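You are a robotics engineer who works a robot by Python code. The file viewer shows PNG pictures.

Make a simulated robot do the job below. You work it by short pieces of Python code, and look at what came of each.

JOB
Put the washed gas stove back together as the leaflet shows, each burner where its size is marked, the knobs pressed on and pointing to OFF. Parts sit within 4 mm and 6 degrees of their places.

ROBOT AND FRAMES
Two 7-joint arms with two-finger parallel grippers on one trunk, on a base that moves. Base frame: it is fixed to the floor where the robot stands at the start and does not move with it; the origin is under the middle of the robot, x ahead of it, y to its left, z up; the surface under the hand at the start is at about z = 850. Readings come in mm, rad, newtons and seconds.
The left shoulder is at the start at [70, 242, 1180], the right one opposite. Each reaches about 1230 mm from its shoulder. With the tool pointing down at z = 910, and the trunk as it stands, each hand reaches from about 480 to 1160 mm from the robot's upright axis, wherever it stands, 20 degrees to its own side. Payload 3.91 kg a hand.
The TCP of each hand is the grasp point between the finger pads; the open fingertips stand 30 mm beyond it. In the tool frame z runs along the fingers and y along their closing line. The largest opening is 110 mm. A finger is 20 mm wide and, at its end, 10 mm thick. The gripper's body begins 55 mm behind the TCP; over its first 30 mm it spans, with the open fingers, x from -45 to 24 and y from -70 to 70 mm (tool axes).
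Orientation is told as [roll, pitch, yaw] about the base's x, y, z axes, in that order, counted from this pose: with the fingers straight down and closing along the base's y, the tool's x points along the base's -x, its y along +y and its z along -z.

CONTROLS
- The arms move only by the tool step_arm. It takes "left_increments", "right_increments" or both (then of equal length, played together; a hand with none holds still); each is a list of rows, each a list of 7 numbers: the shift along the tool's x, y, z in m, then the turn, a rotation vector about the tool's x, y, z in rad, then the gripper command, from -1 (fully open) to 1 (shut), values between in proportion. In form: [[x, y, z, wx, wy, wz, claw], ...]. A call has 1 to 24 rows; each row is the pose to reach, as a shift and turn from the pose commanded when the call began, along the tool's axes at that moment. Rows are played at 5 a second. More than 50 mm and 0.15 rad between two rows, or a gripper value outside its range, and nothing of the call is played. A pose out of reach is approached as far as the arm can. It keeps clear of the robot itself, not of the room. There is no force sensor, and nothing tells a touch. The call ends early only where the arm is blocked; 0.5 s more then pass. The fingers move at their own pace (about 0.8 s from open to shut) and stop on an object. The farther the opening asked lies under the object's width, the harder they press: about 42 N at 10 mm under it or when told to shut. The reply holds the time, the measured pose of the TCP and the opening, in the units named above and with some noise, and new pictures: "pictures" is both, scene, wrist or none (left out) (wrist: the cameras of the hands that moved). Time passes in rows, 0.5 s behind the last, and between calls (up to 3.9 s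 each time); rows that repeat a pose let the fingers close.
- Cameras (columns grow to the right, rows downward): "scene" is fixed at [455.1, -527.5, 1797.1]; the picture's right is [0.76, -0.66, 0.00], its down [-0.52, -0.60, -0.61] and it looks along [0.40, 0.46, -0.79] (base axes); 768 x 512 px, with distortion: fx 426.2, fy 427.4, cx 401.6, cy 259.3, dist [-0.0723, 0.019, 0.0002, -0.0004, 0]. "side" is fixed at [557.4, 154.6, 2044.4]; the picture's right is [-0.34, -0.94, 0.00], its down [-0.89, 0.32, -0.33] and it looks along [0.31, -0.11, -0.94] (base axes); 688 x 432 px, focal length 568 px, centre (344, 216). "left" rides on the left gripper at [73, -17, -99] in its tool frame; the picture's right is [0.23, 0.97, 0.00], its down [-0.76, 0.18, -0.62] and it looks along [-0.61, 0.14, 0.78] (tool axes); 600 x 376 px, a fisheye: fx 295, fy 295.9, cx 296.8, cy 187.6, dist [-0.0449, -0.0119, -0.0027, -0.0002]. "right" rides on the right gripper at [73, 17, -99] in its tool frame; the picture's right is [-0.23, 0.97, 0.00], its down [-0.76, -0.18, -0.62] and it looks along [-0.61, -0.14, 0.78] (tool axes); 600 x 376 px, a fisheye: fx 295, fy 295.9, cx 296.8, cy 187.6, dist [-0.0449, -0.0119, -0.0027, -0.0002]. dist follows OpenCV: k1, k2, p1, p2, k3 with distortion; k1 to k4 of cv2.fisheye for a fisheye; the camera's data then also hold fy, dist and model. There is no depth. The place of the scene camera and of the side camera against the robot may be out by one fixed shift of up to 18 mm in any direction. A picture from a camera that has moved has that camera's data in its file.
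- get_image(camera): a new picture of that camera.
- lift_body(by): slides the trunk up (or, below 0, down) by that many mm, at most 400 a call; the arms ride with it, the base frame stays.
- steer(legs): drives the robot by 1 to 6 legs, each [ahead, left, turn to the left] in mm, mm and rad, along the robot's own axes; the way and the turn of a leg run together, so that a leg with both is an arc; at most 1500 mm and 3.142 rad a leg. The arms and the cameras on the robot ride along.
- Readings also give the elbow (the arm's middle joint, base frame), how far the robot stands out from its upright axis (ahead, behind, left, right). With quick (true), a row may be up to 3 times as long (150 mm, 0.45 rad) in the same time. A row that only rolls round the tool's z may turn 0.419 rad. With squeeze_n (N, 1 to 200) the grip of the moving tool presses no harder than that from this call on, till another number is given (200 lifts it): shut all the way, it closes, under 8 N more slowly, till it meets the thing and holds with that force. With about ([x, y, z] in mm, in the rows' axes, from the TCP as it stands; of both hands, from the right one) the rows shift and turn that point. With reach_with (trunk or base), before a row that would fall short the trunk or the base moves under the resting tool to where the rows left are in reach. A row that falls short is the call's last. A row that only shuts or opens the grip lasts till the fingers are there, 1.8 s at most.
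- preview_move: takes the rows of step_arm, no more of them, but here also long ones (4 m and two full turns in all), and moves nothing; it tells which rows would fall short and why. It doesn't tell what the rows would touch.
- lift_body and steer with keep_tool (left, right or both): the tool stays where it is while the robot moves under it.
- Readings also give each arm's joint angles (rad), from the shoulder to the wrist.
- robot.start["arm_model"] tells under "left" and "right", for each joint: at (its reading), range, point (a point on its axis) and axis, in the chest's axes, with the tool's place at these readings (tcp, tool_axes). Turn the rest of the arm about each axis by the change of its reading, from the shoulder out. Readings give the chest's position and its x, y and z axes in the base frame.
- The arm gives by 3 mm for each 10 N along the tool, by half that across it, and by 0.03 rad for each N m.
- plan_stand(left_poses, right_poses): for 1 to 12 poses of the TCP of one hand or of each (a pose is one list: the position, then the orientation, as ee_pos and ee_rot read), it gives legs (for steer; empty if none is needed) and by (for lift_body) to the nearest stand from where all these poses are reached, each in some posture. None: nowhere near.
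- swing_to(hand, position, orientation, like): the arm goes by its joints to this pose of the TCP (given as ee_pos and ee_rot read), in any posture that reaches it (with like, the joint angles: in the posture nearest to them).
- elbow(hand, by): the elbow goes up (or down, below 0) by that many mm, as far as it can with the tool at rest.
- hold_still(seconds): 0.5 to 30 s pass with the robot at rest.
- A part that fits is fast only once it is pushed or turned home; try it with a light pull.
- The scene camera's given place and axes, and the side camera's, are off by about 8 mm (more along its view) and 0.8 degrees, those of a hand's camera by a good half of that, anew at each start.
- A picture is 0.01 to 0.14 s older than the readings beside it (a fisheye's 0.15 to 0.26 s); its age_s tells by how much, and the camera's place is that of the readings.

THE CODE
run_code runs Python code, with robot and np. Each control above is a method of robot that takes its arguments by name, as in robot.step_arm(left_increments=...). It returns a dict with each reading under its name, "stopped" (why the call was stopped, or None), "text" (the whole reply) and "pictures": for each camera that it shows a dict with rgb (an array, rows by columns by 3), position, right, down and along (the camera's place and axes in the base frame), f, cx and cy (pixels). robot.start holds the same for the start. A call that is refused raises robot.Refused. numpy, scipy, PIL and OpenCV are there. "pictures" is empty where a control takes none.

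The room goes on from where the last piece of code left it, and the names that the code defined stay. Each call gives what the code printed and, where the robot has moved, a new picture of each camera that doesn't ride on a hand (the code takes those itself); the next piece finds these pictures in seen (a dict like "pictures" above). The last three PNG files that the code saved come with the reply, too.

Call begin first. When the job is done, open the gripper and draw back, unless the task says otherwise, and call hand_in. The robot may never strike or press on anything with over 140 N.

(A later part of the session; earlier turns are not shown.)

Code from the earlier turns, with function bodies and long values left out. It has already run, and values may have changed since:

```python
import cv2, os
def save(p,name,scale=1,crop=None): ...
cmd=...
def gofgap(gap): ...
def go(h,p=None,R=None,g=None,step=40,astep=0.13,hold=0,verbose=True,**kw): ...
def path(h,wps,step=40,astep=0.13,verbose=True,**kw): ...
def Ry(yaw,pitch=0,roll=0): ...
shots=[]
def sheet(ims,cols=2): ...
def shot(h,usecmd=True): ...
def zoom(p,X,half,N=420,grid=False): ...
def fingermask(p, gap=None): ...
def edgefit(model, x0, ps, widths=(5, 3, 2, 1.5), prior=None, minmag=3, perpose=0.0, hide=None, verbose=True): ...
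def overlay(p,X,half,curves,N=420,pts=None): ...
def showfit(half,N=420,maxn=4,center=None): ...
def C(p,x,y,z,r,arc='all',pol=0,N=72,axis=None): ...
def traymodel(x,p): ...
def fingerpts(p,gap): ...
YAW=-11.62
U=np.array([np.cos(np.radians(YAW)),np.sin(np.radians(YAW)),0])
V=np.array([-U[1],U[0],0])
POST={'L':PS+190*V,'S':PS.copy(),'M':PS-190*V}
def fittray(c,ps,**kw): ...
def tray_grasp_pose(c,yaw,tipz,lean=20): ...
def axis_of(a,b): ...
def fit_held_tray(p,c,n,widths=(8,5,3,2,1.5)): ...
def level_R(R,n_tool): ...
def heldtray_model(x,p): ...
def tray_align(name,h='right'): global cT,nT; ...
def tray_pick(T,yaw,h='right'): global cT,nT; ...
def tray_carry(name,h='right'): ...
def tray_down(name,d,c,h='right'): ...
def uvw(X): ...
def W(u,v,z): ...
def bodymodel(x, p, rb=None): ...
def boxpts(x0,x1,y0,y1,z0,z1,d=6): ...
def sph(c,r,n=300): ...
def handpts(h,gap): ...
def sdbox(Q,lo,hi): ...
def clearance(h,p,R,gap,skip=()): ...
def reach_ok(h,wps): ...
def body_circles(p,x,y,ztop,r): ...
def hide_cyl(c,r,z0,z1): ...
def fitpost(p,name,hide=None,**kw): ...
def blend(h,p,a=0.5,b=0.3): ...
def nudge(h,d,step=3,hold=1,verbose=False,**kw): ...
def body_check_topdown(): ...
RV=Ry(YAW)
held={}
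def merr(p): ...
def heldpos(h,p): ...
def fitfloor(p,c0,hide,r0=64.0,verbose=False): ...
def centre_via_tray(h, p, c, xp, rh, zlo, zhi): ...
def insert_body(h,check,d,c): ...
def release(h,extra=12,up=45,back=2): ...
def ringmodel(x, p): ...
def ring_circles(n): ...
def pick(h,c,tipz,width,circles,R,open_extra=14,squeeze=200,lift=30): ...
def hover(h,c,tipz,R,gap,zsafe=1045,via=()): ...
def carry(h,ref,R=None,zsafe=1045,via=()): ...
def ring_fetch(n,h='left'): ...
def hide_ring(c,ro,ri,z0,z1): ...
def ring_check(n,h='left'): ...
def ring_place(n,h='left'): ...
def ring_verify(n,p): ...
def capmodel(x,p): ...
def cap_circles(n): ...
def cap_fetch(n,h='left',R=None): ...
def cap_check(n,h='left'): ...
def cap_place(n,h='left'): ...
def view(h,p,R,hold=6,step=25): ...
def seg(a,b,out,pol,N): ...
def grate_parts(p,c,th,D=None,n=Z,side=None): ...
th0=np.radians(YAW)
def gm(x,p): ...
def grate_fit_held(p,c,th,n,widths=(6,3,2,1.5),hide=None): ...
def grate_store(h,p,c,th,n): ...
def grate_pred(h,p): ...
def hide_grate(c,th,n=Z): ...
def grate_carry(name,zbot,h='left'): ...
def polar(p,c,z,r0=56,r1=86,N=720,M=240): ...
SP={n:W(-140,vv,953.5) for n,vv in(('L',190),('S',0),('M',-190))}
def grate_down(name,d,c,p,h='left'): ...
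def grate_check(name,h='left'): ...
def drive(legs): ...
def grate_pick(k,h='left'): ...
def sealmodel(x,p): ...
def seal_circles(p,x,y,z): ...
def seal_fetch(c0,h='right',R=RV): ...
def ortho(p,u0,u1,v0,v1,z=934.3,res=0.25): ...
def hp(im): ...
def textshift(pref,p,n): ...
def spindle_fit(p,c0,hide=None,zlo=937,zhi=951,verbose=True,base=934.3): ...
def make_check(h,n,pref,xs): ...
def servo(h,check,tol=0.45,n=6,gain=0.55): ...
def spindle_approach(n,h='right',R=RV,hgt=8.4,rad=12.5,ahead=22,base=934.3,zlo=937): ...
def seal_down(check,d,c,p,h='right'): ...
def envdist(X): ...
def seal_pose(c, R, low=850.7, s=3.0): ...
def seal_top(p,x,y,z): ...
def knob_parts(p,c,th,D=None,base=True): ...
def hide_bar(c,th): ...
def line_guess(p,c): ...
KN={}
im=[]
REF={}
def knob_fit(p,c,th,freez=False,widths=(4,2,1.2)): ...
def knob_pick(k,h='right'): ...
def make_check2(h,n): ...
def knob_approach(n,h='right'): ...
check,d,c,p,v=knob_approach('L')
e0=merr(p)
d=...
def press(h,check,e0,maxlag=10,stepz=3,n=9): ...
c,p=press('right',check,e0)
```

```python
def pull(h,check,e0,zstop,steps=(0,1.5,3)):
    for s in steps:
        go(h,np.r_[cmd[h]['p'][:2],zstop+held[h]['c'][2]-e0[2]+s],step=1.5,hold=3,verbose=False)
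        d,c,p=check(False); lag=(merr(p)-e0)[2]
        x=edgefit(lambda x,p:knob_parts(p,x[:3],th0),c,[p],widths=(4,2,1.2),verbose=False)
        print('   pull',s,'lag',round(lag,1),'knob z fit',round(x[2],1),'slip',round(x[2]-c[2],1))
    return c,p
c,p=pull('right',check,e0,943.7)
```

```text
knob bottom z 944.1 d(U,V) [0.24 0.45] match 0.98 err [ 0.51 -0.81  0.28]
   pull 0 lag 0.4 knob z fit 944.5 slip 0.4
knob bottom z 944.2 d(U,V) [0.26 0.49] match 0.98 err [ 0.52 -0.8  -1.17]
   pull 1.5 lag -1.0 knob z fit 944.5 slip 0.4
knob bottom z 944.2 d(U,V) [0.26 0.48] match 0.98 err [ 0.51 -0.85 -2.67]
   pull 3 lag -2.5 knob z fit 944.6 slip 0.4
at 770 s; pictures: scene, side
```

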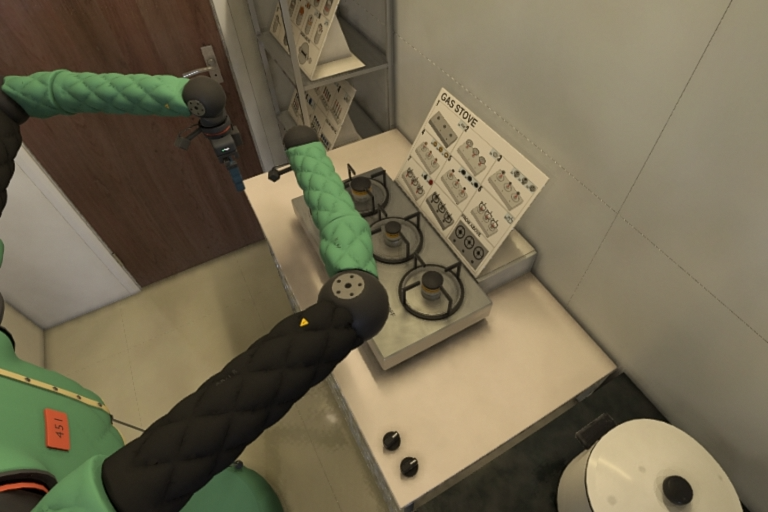

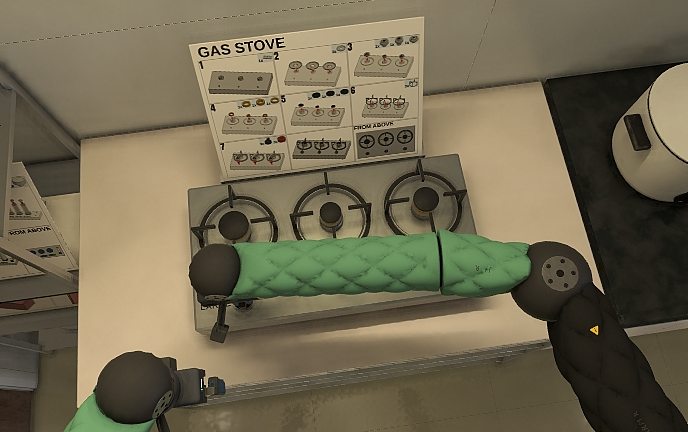

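```python
c,p=pull('right',check,e0,943.7,steps=(4.3,-4,0))
p=release('right',extra=14,up=45,back=0)
def knob_verify(n,p):
    c,th=knob_fit(p,np.r_[SP[n][:2],943.7],th0,True); print(n,'knob uvw',uvw(c),'pointer deg from OFF',round(np.degrees(th)-YAW,1)); return showfit(32,500)
v=knob_verify('L',p); save(sheet(v,1),'vis')
```

```text
knob bottom z 948.2 d(U,V) [ 0.41 -0.04] match 0.99 err [-0.09 -0.52  0.01]
   pull 4.3 lag 0.2 knob z fit 948.6 slip 0.4
knob bottom z 943.2 d(U,V) [-0.06  0.32] match 0.98 err [ 0.64 -1.09  3.33]
   pull -4 lag 3.5 knob z fit 943.6 slip 0.5
knob bottom z 944.3 d(U,V) [-0.22  0.16] match 0.99 err [ 0.49 -0.2   0.41]
   pull 0 lag 0.6 knob z fit 944.7 slip 0.4
fit [835.71 268.19 943.64  -3.21] n 87 med 0.09 
L knob uvw [-140.72  190.86  943.64] pointer deg from OFF -0.6
at 777 s; pictures: scene, side, vis.png
```

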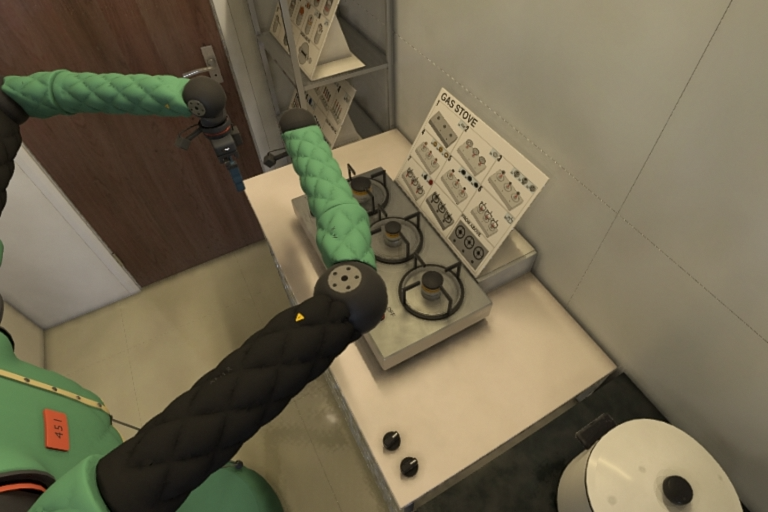

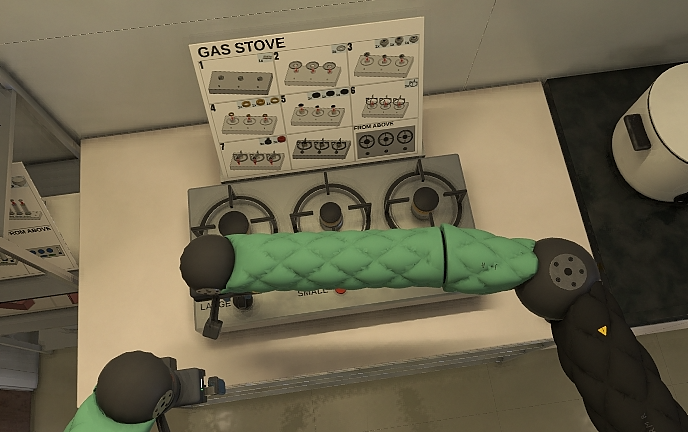

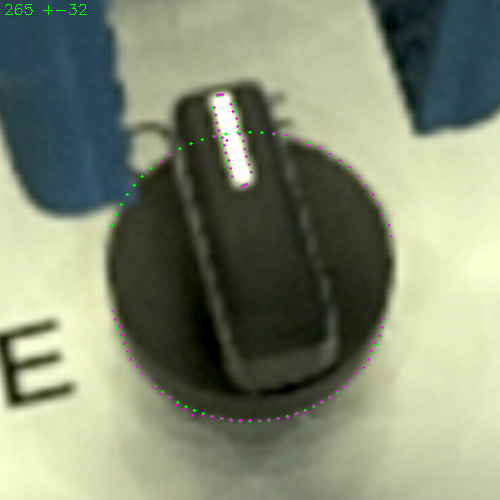

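```python
import inspect
h='right'
p=shot(h)
c,th=knob_fit(p,np.r_[SP['L'][:2],943.7],th0); v=showfit(30,500)
print(uvw(c), np.degrees(th)-YAW, 'tcp', p['tcp'][0], merr(p))
t,Rr=p['tcp']; print('knob in hand frame now', Rr.T@(c-t))
pg=c-RV@held[h]['c']; print('grip pose',pg,'cmd',cmd[h]['p'])
save(v[0],'a.png') if False else None
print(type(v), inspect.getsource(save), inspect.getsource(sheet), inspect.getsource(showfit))
```

```text
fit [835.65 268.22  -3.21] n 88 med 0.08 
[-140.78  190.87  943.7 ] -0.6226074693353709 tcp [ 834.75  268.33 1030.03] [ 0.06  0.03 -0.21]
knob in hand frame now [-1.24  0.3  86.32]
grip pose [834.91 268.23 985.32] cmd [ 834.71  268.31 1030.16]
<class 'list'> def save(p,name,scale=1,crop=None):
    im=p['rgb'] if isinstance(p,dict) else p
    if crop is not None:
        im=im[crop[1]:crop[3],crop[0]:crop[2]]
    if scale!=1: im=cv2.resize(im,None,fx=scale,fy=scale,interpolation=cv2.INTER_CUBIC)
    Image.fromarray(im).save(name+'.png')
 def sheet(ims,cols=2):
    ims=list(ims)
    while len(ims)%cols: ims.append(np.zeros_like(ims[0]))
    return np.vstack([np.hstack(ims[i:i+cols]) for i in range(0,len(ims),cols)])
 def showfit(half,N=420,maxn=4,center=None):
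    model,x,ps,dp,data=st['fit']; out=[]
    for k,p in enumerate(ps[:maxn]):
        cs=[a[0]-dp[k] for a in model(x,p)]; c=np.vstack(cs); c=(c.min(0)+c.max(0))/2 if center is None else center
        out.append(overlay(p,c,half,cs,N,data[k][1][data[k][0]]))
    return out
at 777 s; pictures: none, as the robot has not moved
```

```python
path(h,[dict(p=np.r_[834.75,268.3,985.3+15],step=8),dict(p=np.r_[834.75,268.3,985.3],step=4,hold=2),dict(g=gofgap(17),hold=1),dict(g=1,hold=3)])
d,c,p=check(False); e0=merr(p)
x=edgefit(lambda x,p:knob_parts(p,x[:3],th0),c,[p],widths=(4,2,1.2),verbose=False); print(x, c)
c,p=press('right',check,e0,n=5)
save(sheet(showfit(32,500)),'a')
```

```text
right t=780.7 pos=[835.7 267.7 986.1] err=[ 0.95 -0.6   0.8 ] rot=[  0.1   0.2 -11.8] rerr_deg=[ 0.14  0.03 -0.07] gap=11.7 elbow=[634.9, -199.9, 1216.3] q=[1.587, -0.007, -1.639, 1.244, -1.539, 1.504, -1.682]
knob bottom z 944.4 d(U,V) [0.25 0.34] match 0.99 err [ 0.48 -0.78  0.77]
[836.02 267.6  944.14] [835.89 267.52 944.45]
knob bottom z 944.5 d(U,V) [0.25 0.33] match 0.99 err [ 0.49 -0.79  3.78]
   lag 3.0 ~N 10 knob z fit 944.1 slip -0.3 cmd z 982.3
knob bottom z 944.5 d(U,V) [0.26 0.34] match 0.99 err [ 0.5  -0.8   6.79]
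   lag 6.0 ~N 20 knob z fit 944.2 slip -0.3 cmd z 979.3
knob bottom z 944.4 d(U,V) [0.23 0.33] match 0.99 err [ 0.45 -0.81  9.75]
   lag 9.0 ~N 30 knob z fit 944.2 slip -0.2 cmd z 976.3
knob bottom z 944.4 d(U,V) [0.23 0.32] match 0.99 err [ 0.46 -0.81 12.75]
   lag 12.0 ~N 40 knob z fit 944.1 slip -0.3 cmd z 973.3
at 784 s; pictures: scene, side, a.png
```

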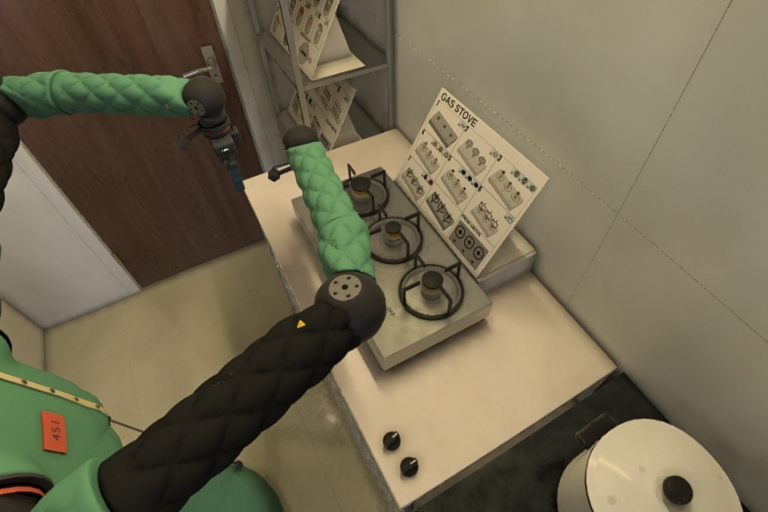

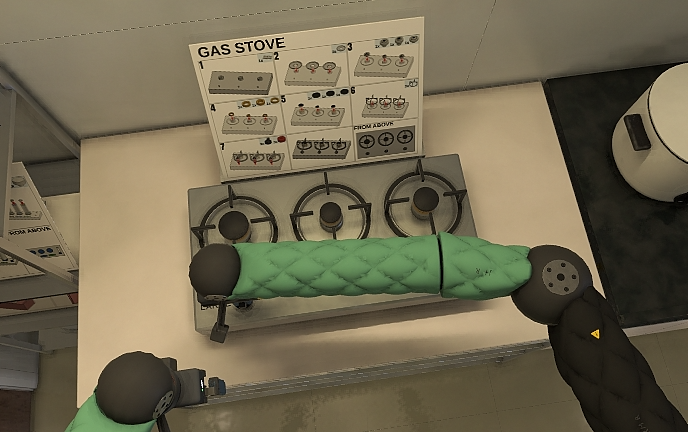

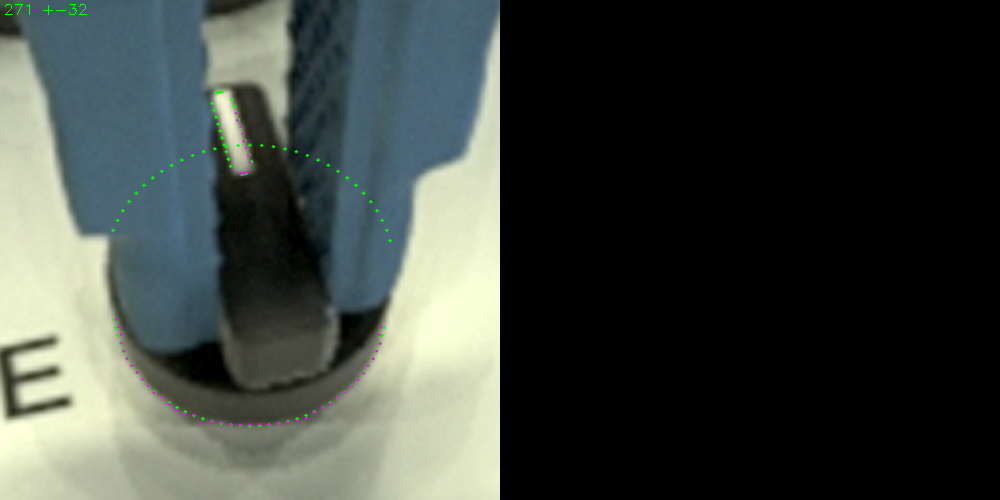

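```python
go(h,np.r_[cmd[h]['p'][:2],984.0],step=3,hold=1,verbose=False)
p=release('right',extra=14,up=45,back=0)
v0=knob_verify('L',p)
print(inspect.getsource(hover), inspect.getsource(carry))
v=knob_pick(2)
save(sheet(v0+v,3),'a')
```

```text
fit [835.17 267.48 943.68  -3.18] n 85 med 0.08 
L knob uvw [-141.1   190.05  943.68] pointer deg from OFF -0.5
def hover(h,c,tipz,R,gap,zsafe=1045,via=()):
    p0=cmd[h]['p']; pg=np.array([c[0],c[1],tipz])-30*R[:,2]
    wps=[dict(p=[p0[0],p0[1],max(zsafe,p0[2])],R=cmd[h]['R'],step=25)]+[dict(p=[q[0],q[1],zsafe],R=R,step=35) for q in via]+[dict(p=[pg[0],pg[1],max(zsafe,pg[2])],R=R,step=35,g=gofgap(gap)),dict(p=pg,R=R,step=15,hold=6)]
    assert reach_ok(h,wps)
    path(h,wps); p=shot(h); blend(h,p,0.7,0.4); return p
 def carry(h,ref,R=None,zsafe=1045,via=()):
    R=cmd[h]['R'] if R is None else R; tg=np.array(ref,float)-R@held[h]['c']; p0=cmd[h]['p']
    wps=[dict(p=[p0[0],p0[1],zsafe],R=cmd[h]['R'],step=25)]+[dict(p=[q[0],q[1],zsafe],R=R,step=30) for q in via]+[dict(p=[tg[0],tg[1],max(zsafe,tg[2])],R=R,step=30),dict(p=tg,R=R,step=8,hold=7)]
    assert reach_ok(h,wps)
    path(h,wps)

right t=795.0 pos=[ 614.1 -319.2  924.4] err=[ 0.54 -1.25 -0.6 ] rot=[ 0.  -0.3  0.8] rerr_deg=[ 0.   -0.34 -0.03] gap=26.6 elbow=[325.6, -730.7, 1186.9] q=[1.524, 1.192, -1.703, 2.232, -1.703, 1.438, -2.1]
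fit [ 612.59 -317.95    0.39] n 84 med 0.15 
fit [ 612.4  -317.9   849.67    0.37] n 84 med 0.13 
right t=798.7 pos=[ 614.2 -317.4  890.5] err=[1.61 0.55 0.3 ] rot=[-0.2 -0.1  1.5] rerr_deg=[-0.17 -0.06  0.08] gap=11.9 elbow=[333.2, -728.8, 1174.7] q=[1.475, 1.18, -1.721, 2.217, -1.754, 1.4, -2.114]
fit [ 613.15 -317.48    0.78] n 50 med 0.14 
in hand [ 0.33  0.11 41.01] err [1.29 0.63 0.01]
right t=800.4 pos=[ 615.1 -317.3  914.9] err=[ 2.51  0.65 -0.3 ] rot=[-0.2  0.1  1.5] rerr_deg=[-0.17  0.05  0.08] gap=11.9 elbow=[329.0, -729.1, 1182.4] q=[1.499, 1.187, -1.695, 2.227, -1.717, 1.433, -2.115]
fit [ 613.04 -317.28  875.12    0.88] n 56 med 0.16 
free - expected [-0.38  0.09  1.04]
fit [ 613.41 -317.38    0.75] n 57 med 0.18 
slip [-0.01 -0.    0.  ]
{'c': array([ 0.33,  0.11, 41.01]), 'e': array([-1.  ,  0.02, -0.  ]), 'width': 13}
at 800 s; pictures: scene, side, a.png
```

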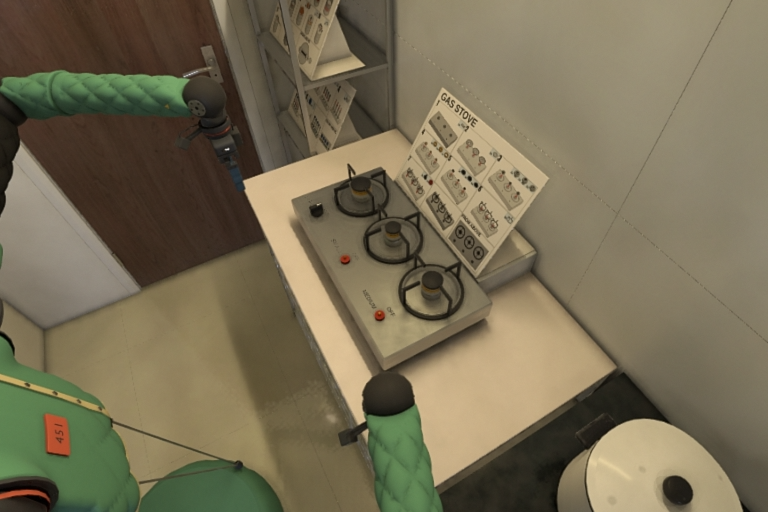

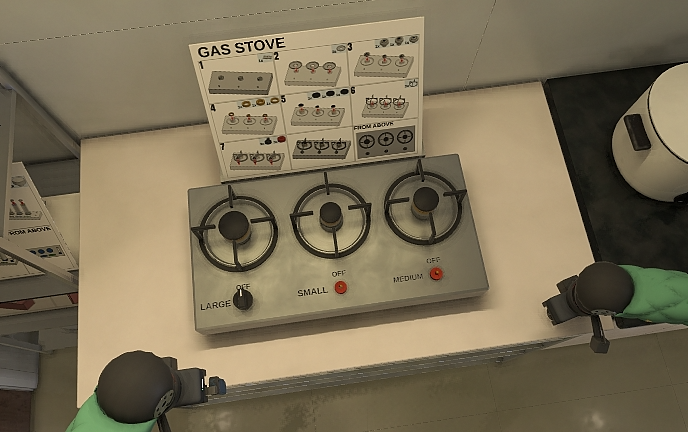

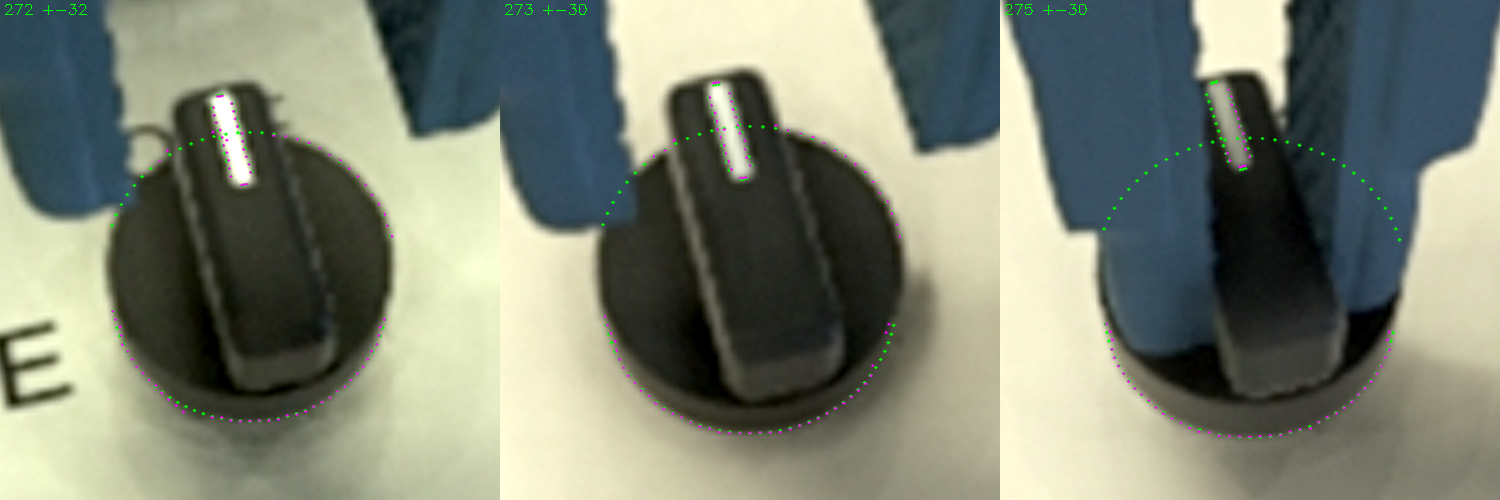

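```python
print({n:uvw(np.r_[POST[n][:2],0]) for n in POST},{n:uvw(SP[n]) for n in SP})
check,d,c,p,v=knob_approach('S'); e0=merr(p)
save(sheet(v+[cv2.resize(p['rgb'],(500,500))],2),'a'); save(p,'b',1.5)
```

```text
{'L': array([  0., 190.,   0.]), 'S': array([0., 0., 0.]), 'M': array([  -0., -190.,    0.])} {'L': array([-140. ,  190. ,  953.5]), 'S': array([-140. ,   -0. ,  953.5]), 'M': array([-140. , -190. ,  953.5])}
right t=807.5 pos=[828.5  75.5 999.5] err=[0.84 0.62 0.49] rot=[  0.1   0.2 -11.6] rerr_deg=[ 0.09  0.16 -0.01] gap=11.9 elbow=[618.3, -386.1, 1229.9] q=[1.62, 0.339, -1.649, 1.569, -1.531, 1.501, -1.712]
fit [827.5   75.41  -2.87] n 55 med 0.16 
drift [0.06 0.01 0.  ] 0.6707642306018471
fit [797.59  80.9 ] n 29 med 0.11 
direct - via text [ 0.47 -0.42  0.  ]
knob bottom z 958.2 d(U,V) [0.68 0.05] match 0.99 err [ 0.18 -0.04 -0.36]
knob bottom z 958.5 d(U,V) [ 0.19 -0.29] match 0.99 err [0.2  0.21 0.04]
at 811 s; pictures: scene, side, a.png, b.png
```

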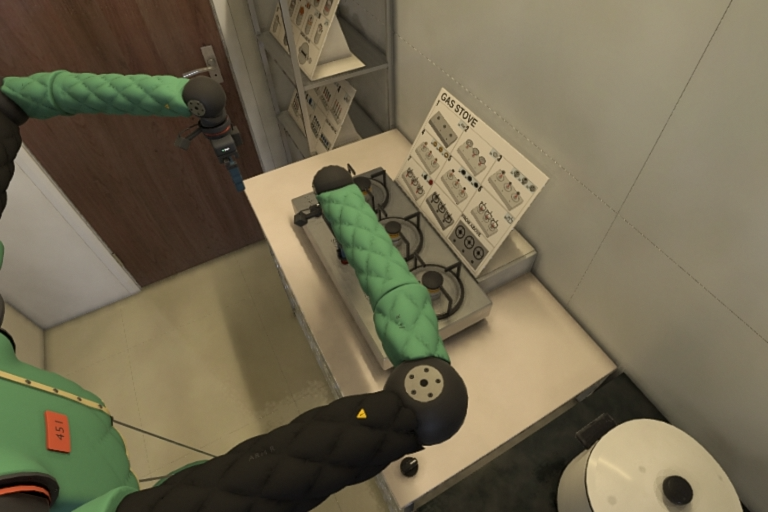

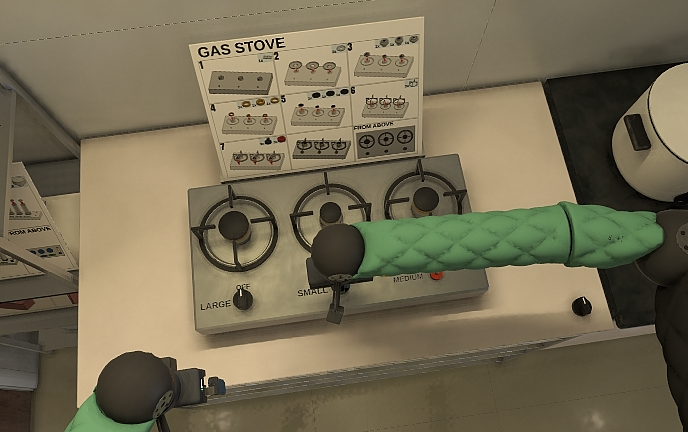

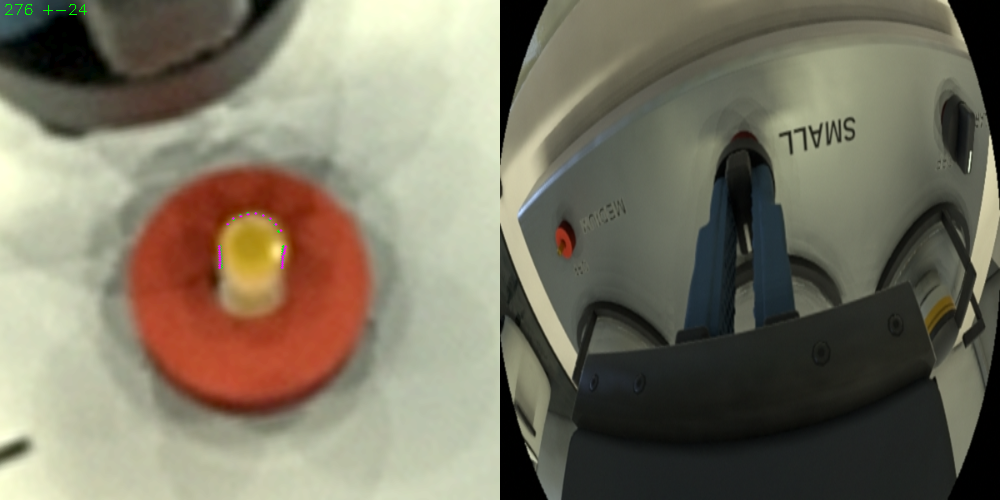

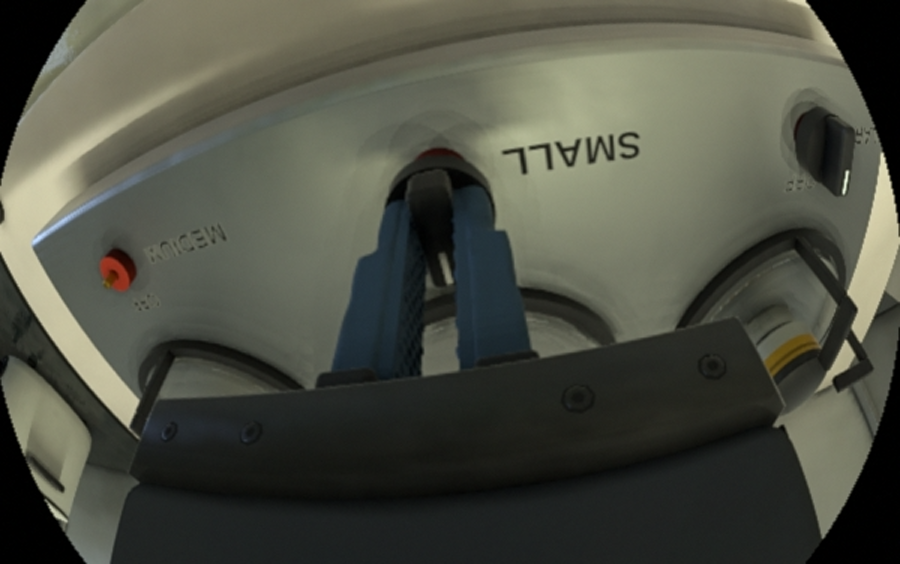

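```python
def knob_lower(check,d,e0,zs=(954.5,951,948)):
    for zt in zs:
        nudge('right',d*0.3+[0,0,zt-(cmd['right']['p'][2]-held['right']['c'][2]+e0[2]*0.6)],step=1,hold=2)
        d,c,p=check(False); lag=(merr(p)-e0)[2]; print('  lag',round(lag,2))
        if lag>1.5: break
    return d,c,p
d,c,p=knob_lower(check,d,e0)
save(p,'b',1.5)
```

```text
knob bottom z 954.1 d(U,V) [-0.13  0.07] match 0.99 err [-0.46  0.14 -0.37]
  lag -0.41
knob bottom z 951.0 d(U,V) [ 0.12 -0.11] match 0.99 err [-0.06  0.56 -0.02]
  lag -0.05
knob bottom z 947.9 d(U,V) [0.13 0.17] match 0.99 err [-0.6   0.33 -0.07]
  lag -0.1
at 815 s; pictures: scene, side, b.png
```

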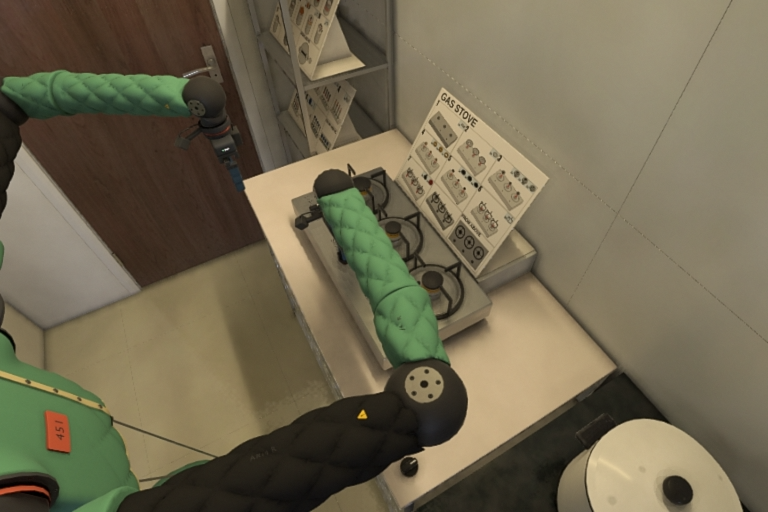

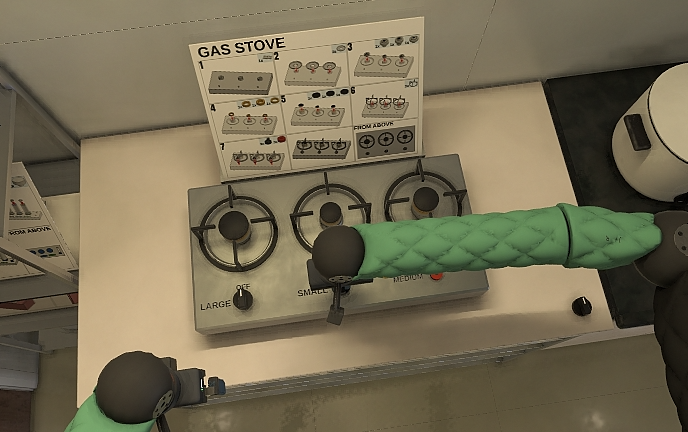

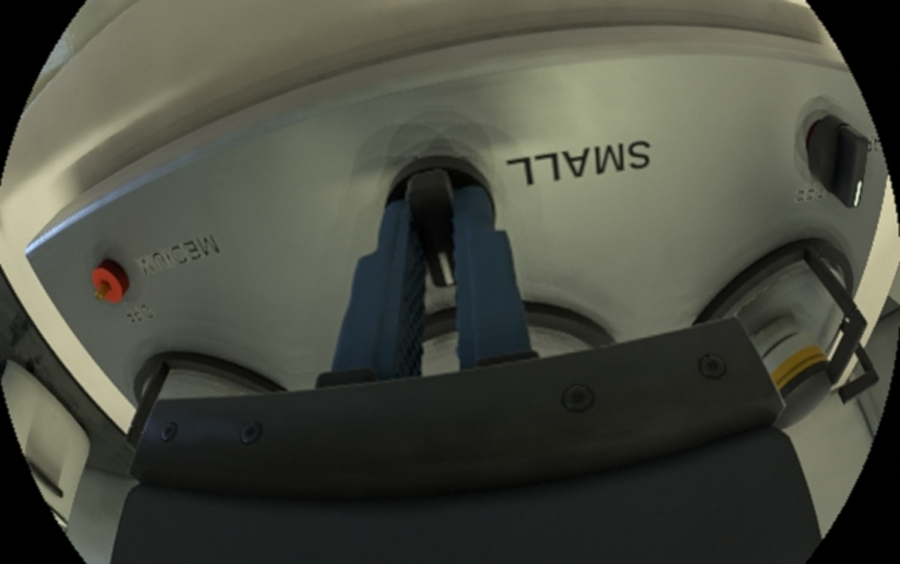

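```python
c,p=press('right',check,e0)
zs=c[2]
c,p=pull('right',check,e0,zs,steps=(0,1.5,2.3))
```

```text
knob bottom z 945.5 d(U,V) [-0.21 -0.18] match 0.99 err [1.03 1.   0.5 ]
   lag 0.5 ~N 2 knob z fit 946.1 slip 0.7 cmd z 986.0
knob bottom z 942.7 d(U,V) [-0.45 -0.34] match 0.99 err [-0.22  0.44  0.77]
   lag 0.7 ~N 2 knob z fit 943.5 slip 0.7 cmd z 983.0
knob bottom z 942.8 d(U,V) [-0.31 -0.14] match 0.99 err [-0.22  0.45  3.82]
   lag 3.8 ~N 13 knob z fit 943.7 slip 0.9 cmd z 980.0
knob bottom z 942.8 d(U,V) [-0.32 -0.15] match 0.99 err [-0.23  0.45  6.81]
   lag 6.8 ~N 23 knob z fit 943.6 slip 0.8 cmd z 977.0
knob bottom z 942.7 d(U,V) [-0.33 -0.16] match 0.99 err [-0.23  0.44  9.77]
   lag 9.7 ~N 32 knob z fit 943.5 slip 0.8 cmd z 974.0
knob bottom z 942.7 d(U,V) [-0.33 -0.16] match 0.99 err [-0.23  0.44 12.76]
   lag 12.7 ~N 42 knob z fit 943.6 slip 0.9 cmd z 971.0
knob bottom z 943.1 d(U,V) [-0.2  0.1] match 0.99 err [-0.36  0.22  0.36]
   pull 0 lag 0.3 knob z fit 944.0 slip 0.9
knob bottom z 943.0 d(U,V) [-0.22  0.1 ] match 0.99 err [-0.33  0.24 -1.16]
   pull 1.5 lag -1.2 knob z fit 944.0 slip 1.0
knob bottom z 943.0 d(U,V) [-0.2  0.1] match 0.99 err [-0.38  0.23 -1.96]
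   pull 2.3 lag -2.0 knob z fit 944.0 slip 0.9
at 825 s; pictures: scene, side
```

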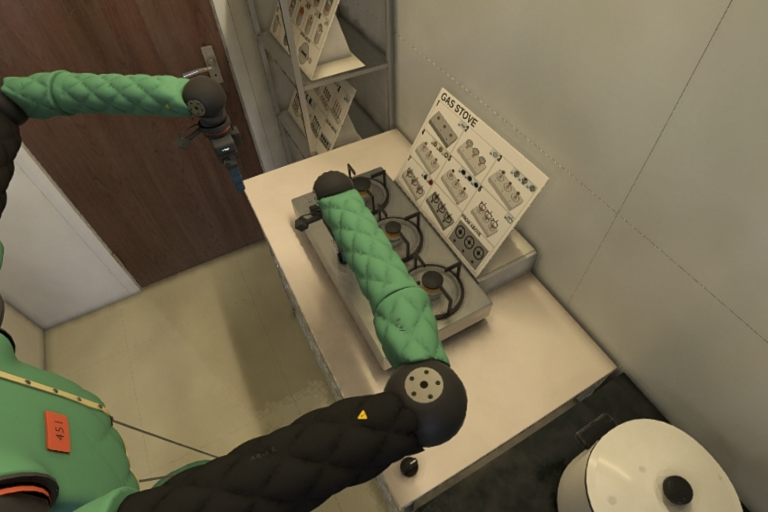

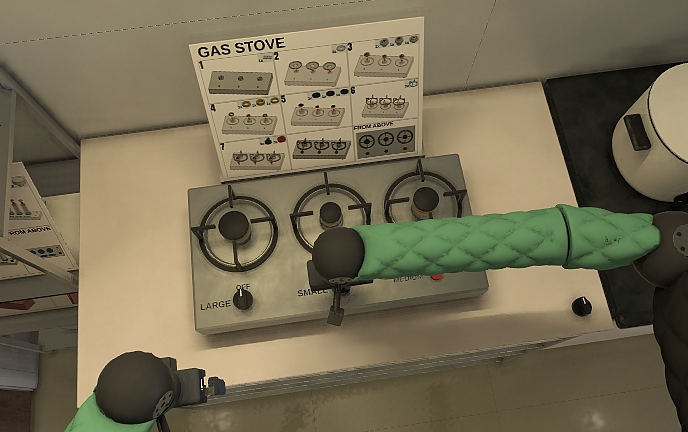

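```python
c,p=pull('right',check,e0,zs,steps=(-10,-0.5))
p=release('right',extra=14,up=45,back=0)
v0=knob_verify('S',p)
v=knob_pick(3)
save(sheet(v0+v,3),'a')
```

```text
knob bottom z 943.0 d(U,V) [-0.21  0.07] match 0.99 err [-0.36  0.24 10.31]
   pull -10 lag 10.3 knob z fit 944.0 slip 1.0
knob bottom z 943.0 d(U,V) [-0.2   0.09] match 0.99 err [-0.37  0.23  0.8 ]
   pull -0.5 lag 0.8 knob z fit 943.8 slip 0.8
fit [797.06  81.25 944.06  -3.17] n 87 med 0.18 
S knob uvw [-140.92   -0.03  944.06] pointer deg from OFF -0.5
right t=839.4 pos=[ 609.2 -381.4  924.2] err=[ 2.14 -0.67 -0.8 ] rot=[ 0.   0.1 -7.7] rerr_deg=[0.01 0.06 0.03] gap=26.8 elbow=[273.2, -753.7, 1187.5] q=[1.536, 1.302, -1.71, 2.215, -1.688, 1.433, -2.082]
fit [ 606.85 -380.9    -1.79] n 85 med 0.19 
fit [ 606.61 -380.77  849.91   -1.81] n 85 med 0.17 
right t=843.1 pos=[ 607.9 -381.   889.7] err=[ 1.05 -0.1  -0.5 ] rot=[ 0.1  0.  -6.8] rerr_deg=[ 0.11 -0.01  0.06] gap=11.9 elbow=[278.5, -754.1, 1177.9] q=[1.485, 1.293, -1.726, 2.203, -1.737, 1.388, -2.094]
fit [ 607.73 -380.45   -1.71] n 52 med 0.11 
in hand [-0.25  0.13 40.88] err [ 0.92  0.4  -0.18]
right t=844.8 pos=[ 608.9 -379.7  914.8] err=[ 2.05  1.2  -0.4 ] rot=[ 0.2 -0.1 -6.8] rerr_deg=[ 0.22 -0.08  0.06] gap=11.9 elbow=[274.3, -755.7, 1185.7] q=[1.508, 1.302, -1.698, 2.213, -1.702, 1.424, -2.098]
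fit [ 607.18 -380.17  874.29   -1.71] n 56 med 0.14 
free - expected [-0.02  0.01 -0.02]
fit [ 607.18 -380.17   -1.7 ] n 56 med 0.15 
slip [-0.02  0.01  0.  ]
{'c': array([-0.23,  0.13, 40.88]), 'e': array([-1.,  0.,  0.]), 'width': 13}
at 845 s; pictures: scene, side, a.png
```

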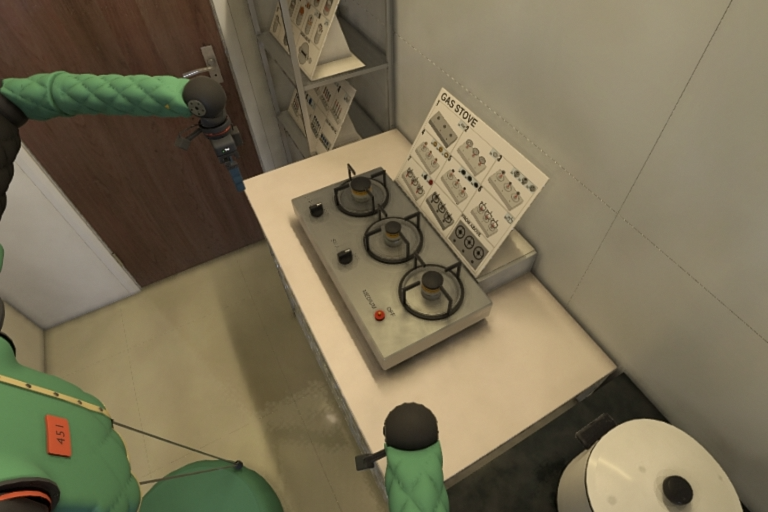

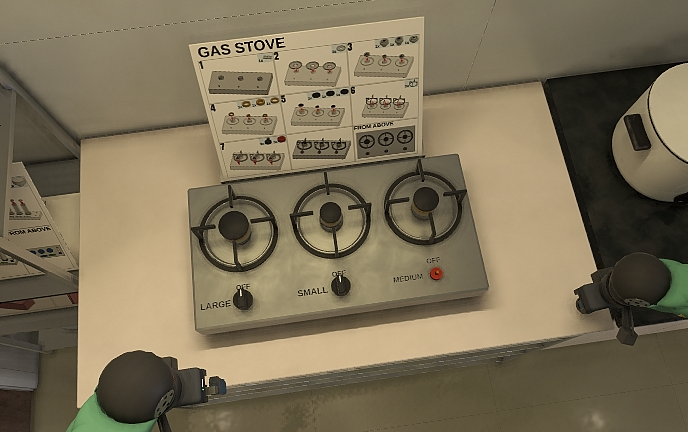

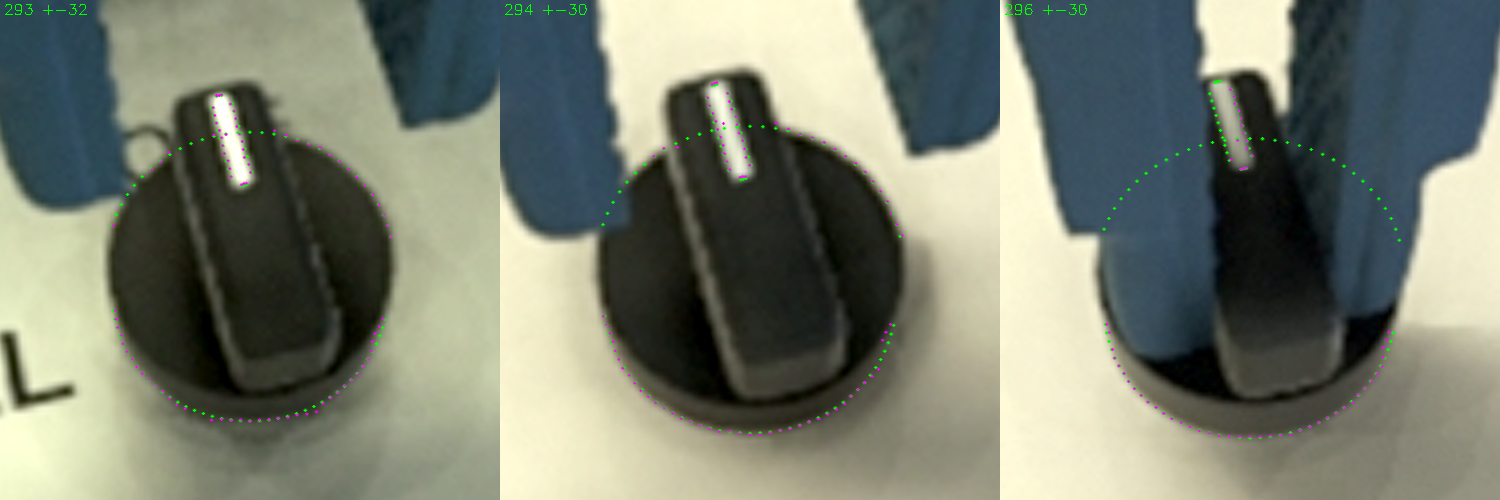

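```python
check,d,c,p,v=knob_approach('M'); e0=merr(p)
save(sheet(v+[cv2.resize(p['rgb'],(500,500))],2),'a')
```

```text
right t=851.7 pos=[ 788.8 -110.5  999.4] err=[-0.04  0.63  0.52] rot=[  0.2  -0.1 -11.4] rerr_deg=[ 0.21 -0.1   0.22] gap=11.9 elbow=[538.7, -552.5, 1228.6] q=[1.635, 0.679, -1.667, 1.824, -1.545, 1.494, -1.798]
fit [ 788.57 -110.42   -2.96] n 54 med 0.19 
drift [0.04 0.01 0.  ] 0.30350692555115266
fit [ 759.77 -104.91] n 29 med 0.12 
direct - via text [ 0.52 -0.31  0.  ]
knob bottom z 958.3 d(U,V) [-0.25  0.1 ] match 0.99 err [1.13 0.36 0.01]
at 854 s; pictures: scene, side, a.png
```

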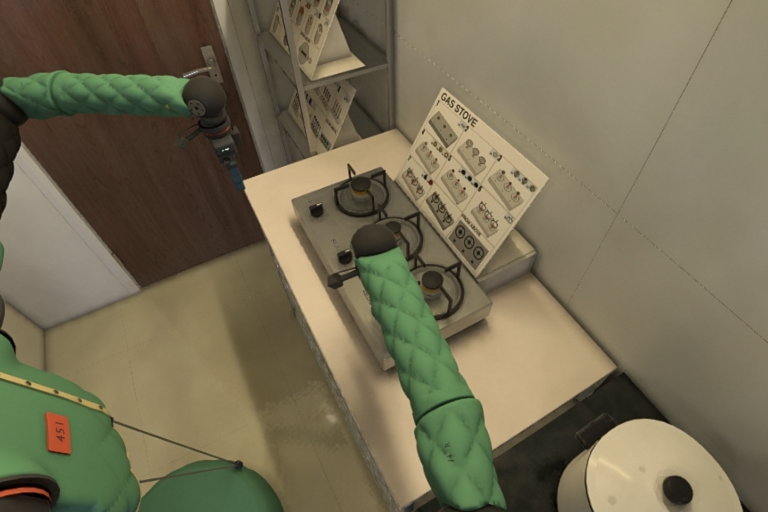

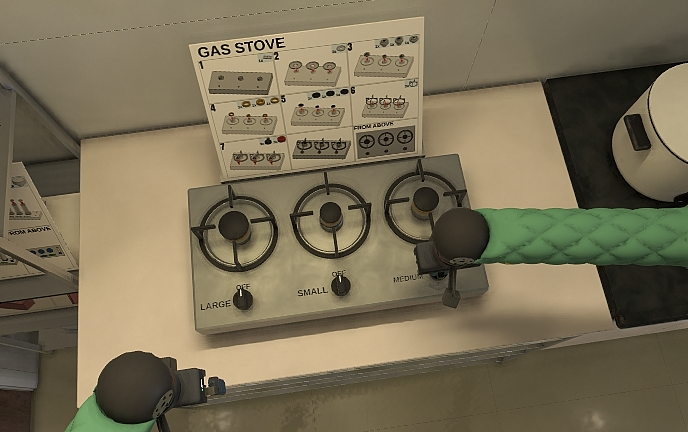

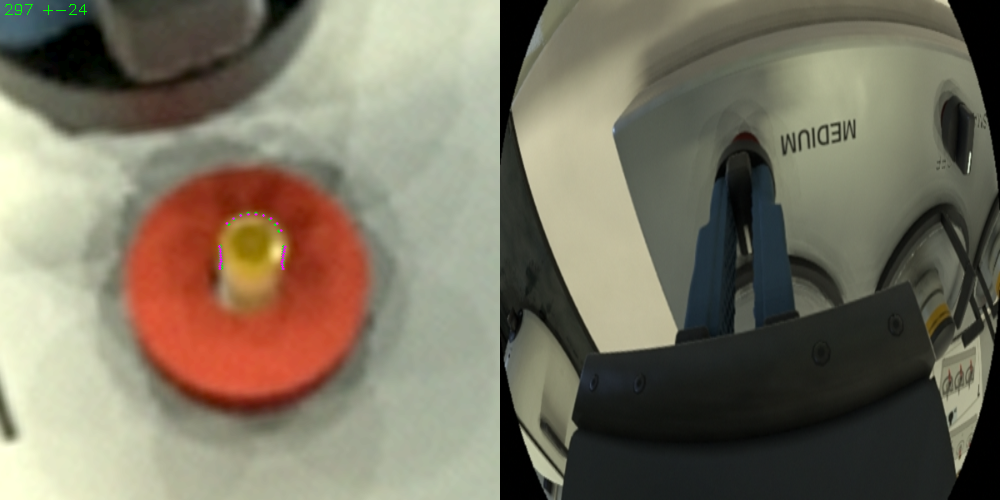

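```python
d,c,p=knob_lower(check,d,e0)
lag=(merr(p)-e0)[2]
if lag<1.2 and c[2]<949.5:
    c,p=press('right',check,e0)
    zs=c[2]
    c,p=pull('right',check,e0,zs,steps=(0,1.5,2.3))
save(p,'b',1.5)
```

```text
knob bottom z 955.1 d(U,V) [0.05 0.28] match 0.98 err [ 0.55 -1.16  0.58]
  lag 0.57
knob bottom z 950.4 d(U,V) [-0.13  0.1 ] match 0.98 err [ 0.08  0.35 -0.59]
  lag -0.61
knob bottom z 948.9 d(U,V) [0.79 0.24] match 0.99 err [-0.21 -0.51  0.87]
  lag 0.86
knob bottom z 945.8 d(U,V) [0.13 0.58] match 0.99 err [-0.71 -0.19  0.79]
   lag 0.8 ~N 3 knob z fit 945.9 slip 0.2 cmd z 985.9
knob bottom z 943.4 d(U,V) [0.07 0.2 ] match 0.99 err [-0.31 -0.03  1.45]
   lag 1.4 ~N 5 knob z fit 943.7 slip 0.2 cmd z 982.9
knob bottom z 943.4 d(U,V) [-0.17  0.14] match 0.99 err [-0.31 -0.03  4.4 ]
   lag 4.4 ~N 15 knob z fit 943.5 slip 0.1 cmd z 979.9
knob bottom z 943.4 d(U,V) [-0.18  0.12] match 0.99 err [-0.32 -0.01  7.39]
   lag 7.4 ~N 25 knob z fit 943.5 slip 0.1 cmd z 976.9
knob bottom z 943.4 d(U,V) [-0.18  0.11] match 0.98 err [-0.4  -0.03 10.36]
   lag 10.3 ~N 34 knob z fit 943.3 slip -0.0 cmd z 973.9
knob bottom z 943.3 d(U,V) [-0.19  0.11] match 0.99 err [-0.3  -0.03  0.01]
   pull 0 lag -0.0 knob z fit 943.5 slip 0.1
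knob bottom z 943.3 d(U,V) [-0.2   0.11] match 0.99 err [-0.39  0.01 -1.49]
   pull 1.5 lag -1.5 knob z fit 943.5 slip 0.2
knob bottom z 943.4 d(U,V) [-0.2   0.11] match 0.99 err [-0.39  0.07 -2.28]
   pull 2.3 lag -2.3 knob z fit 943.7 slip 0.4
at 866 s; pictures: scene, side, b.png
```

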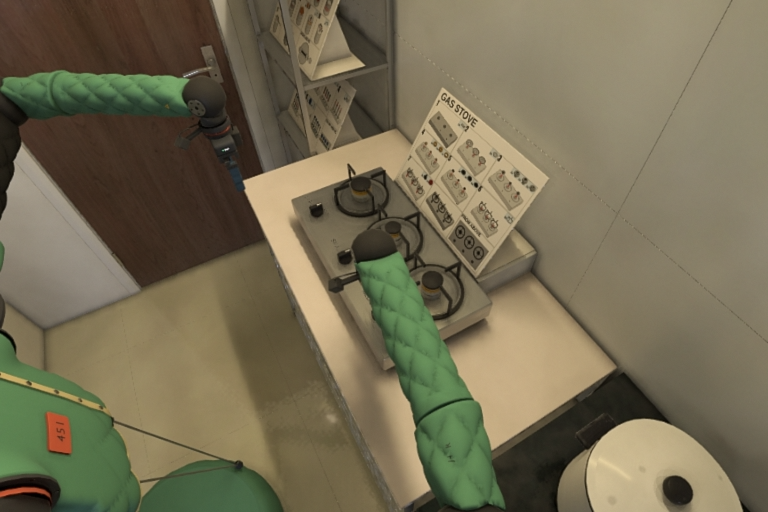

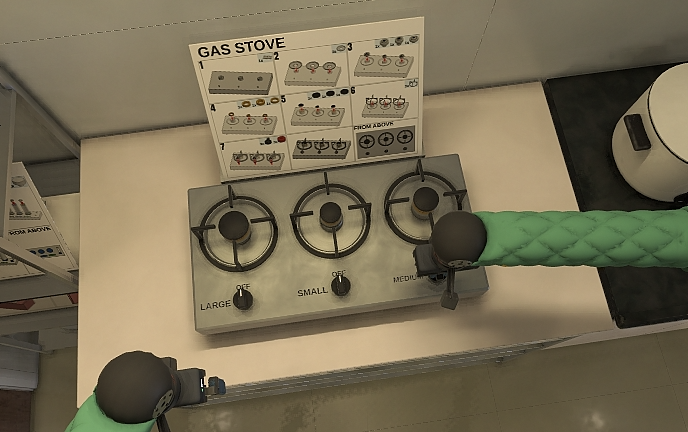

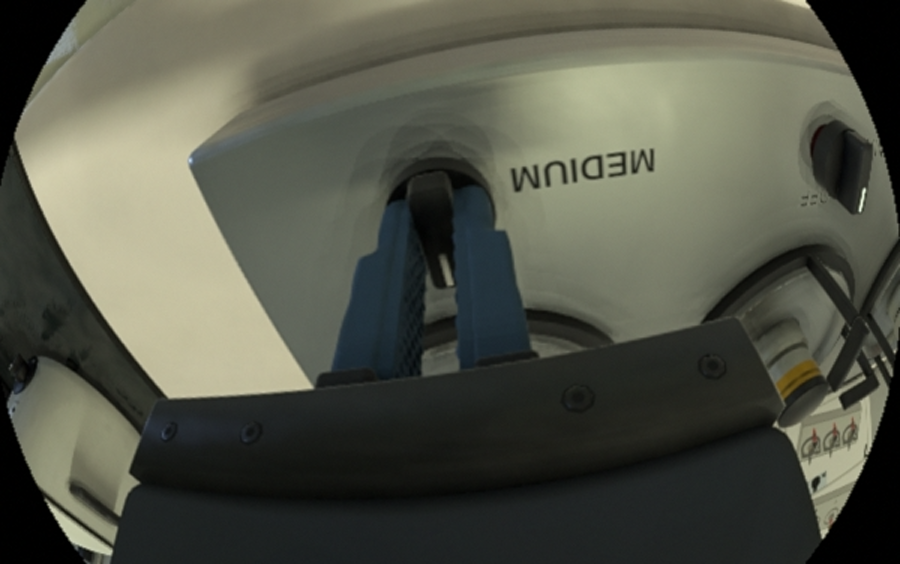

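```python
c,p=pull('right',check,e0,zs,steps=(-11,-0.5))
p=release('right',extra=14,up=45,back=0)
v0=knob_verify('M',p)
p=hover('right',SP['L'],1000,RV,27,zsafe=1035)
cL,th=knob_fit(p,np.r_[SP['L'][:2],943.7],th0); v=showfit(30,500); print(uvw(cL),np.degrees(th)-YAW,merr(p))
save(sheet(v0+v,2),'a')
```

```text
knob bottom z 943.4 d(U,V) [-0.19  0.1 ] match 0.99 err [-0.4   0.08 11.01]
   pull -11 lag 11.0 knob z fit 943.5 slip 0.1
knob bottom z 943.4 d(U,V) [-0.17  0.13] match 0.99 err [-0.4  -0.01  0.54]
   pull -0.5 lag 0.5 knob z fit 943.6 slip 0.3
fit [ 759.47 -105.31  944.42   -3.08] n 86 med 0.2 
M knob uvw [-140.16 -190.34  944.42] pointer deg from OFF -0.1
right t=877.5 pos=[ 837.5  268.2 1030.3] err=[1.26 1.   0.3 ] rot=[  0.1   0.  -11.4] rerr_deg=[ 0.11 -0.02  0.22] gap=26.6 elbow=[630.5, -199.4, 1241.2] q=[1.665, -0.009, -1.637, 1.239, -1.468, 1.529, -1.696]
fit [835.   266.89  -3.15] n 89 med 0.16 
[-141.15  189.44  943.7 ] -0.42282876969201055 [0.96 0.94 0.36]
at 878 s; pictures: scene, side, a.png
```

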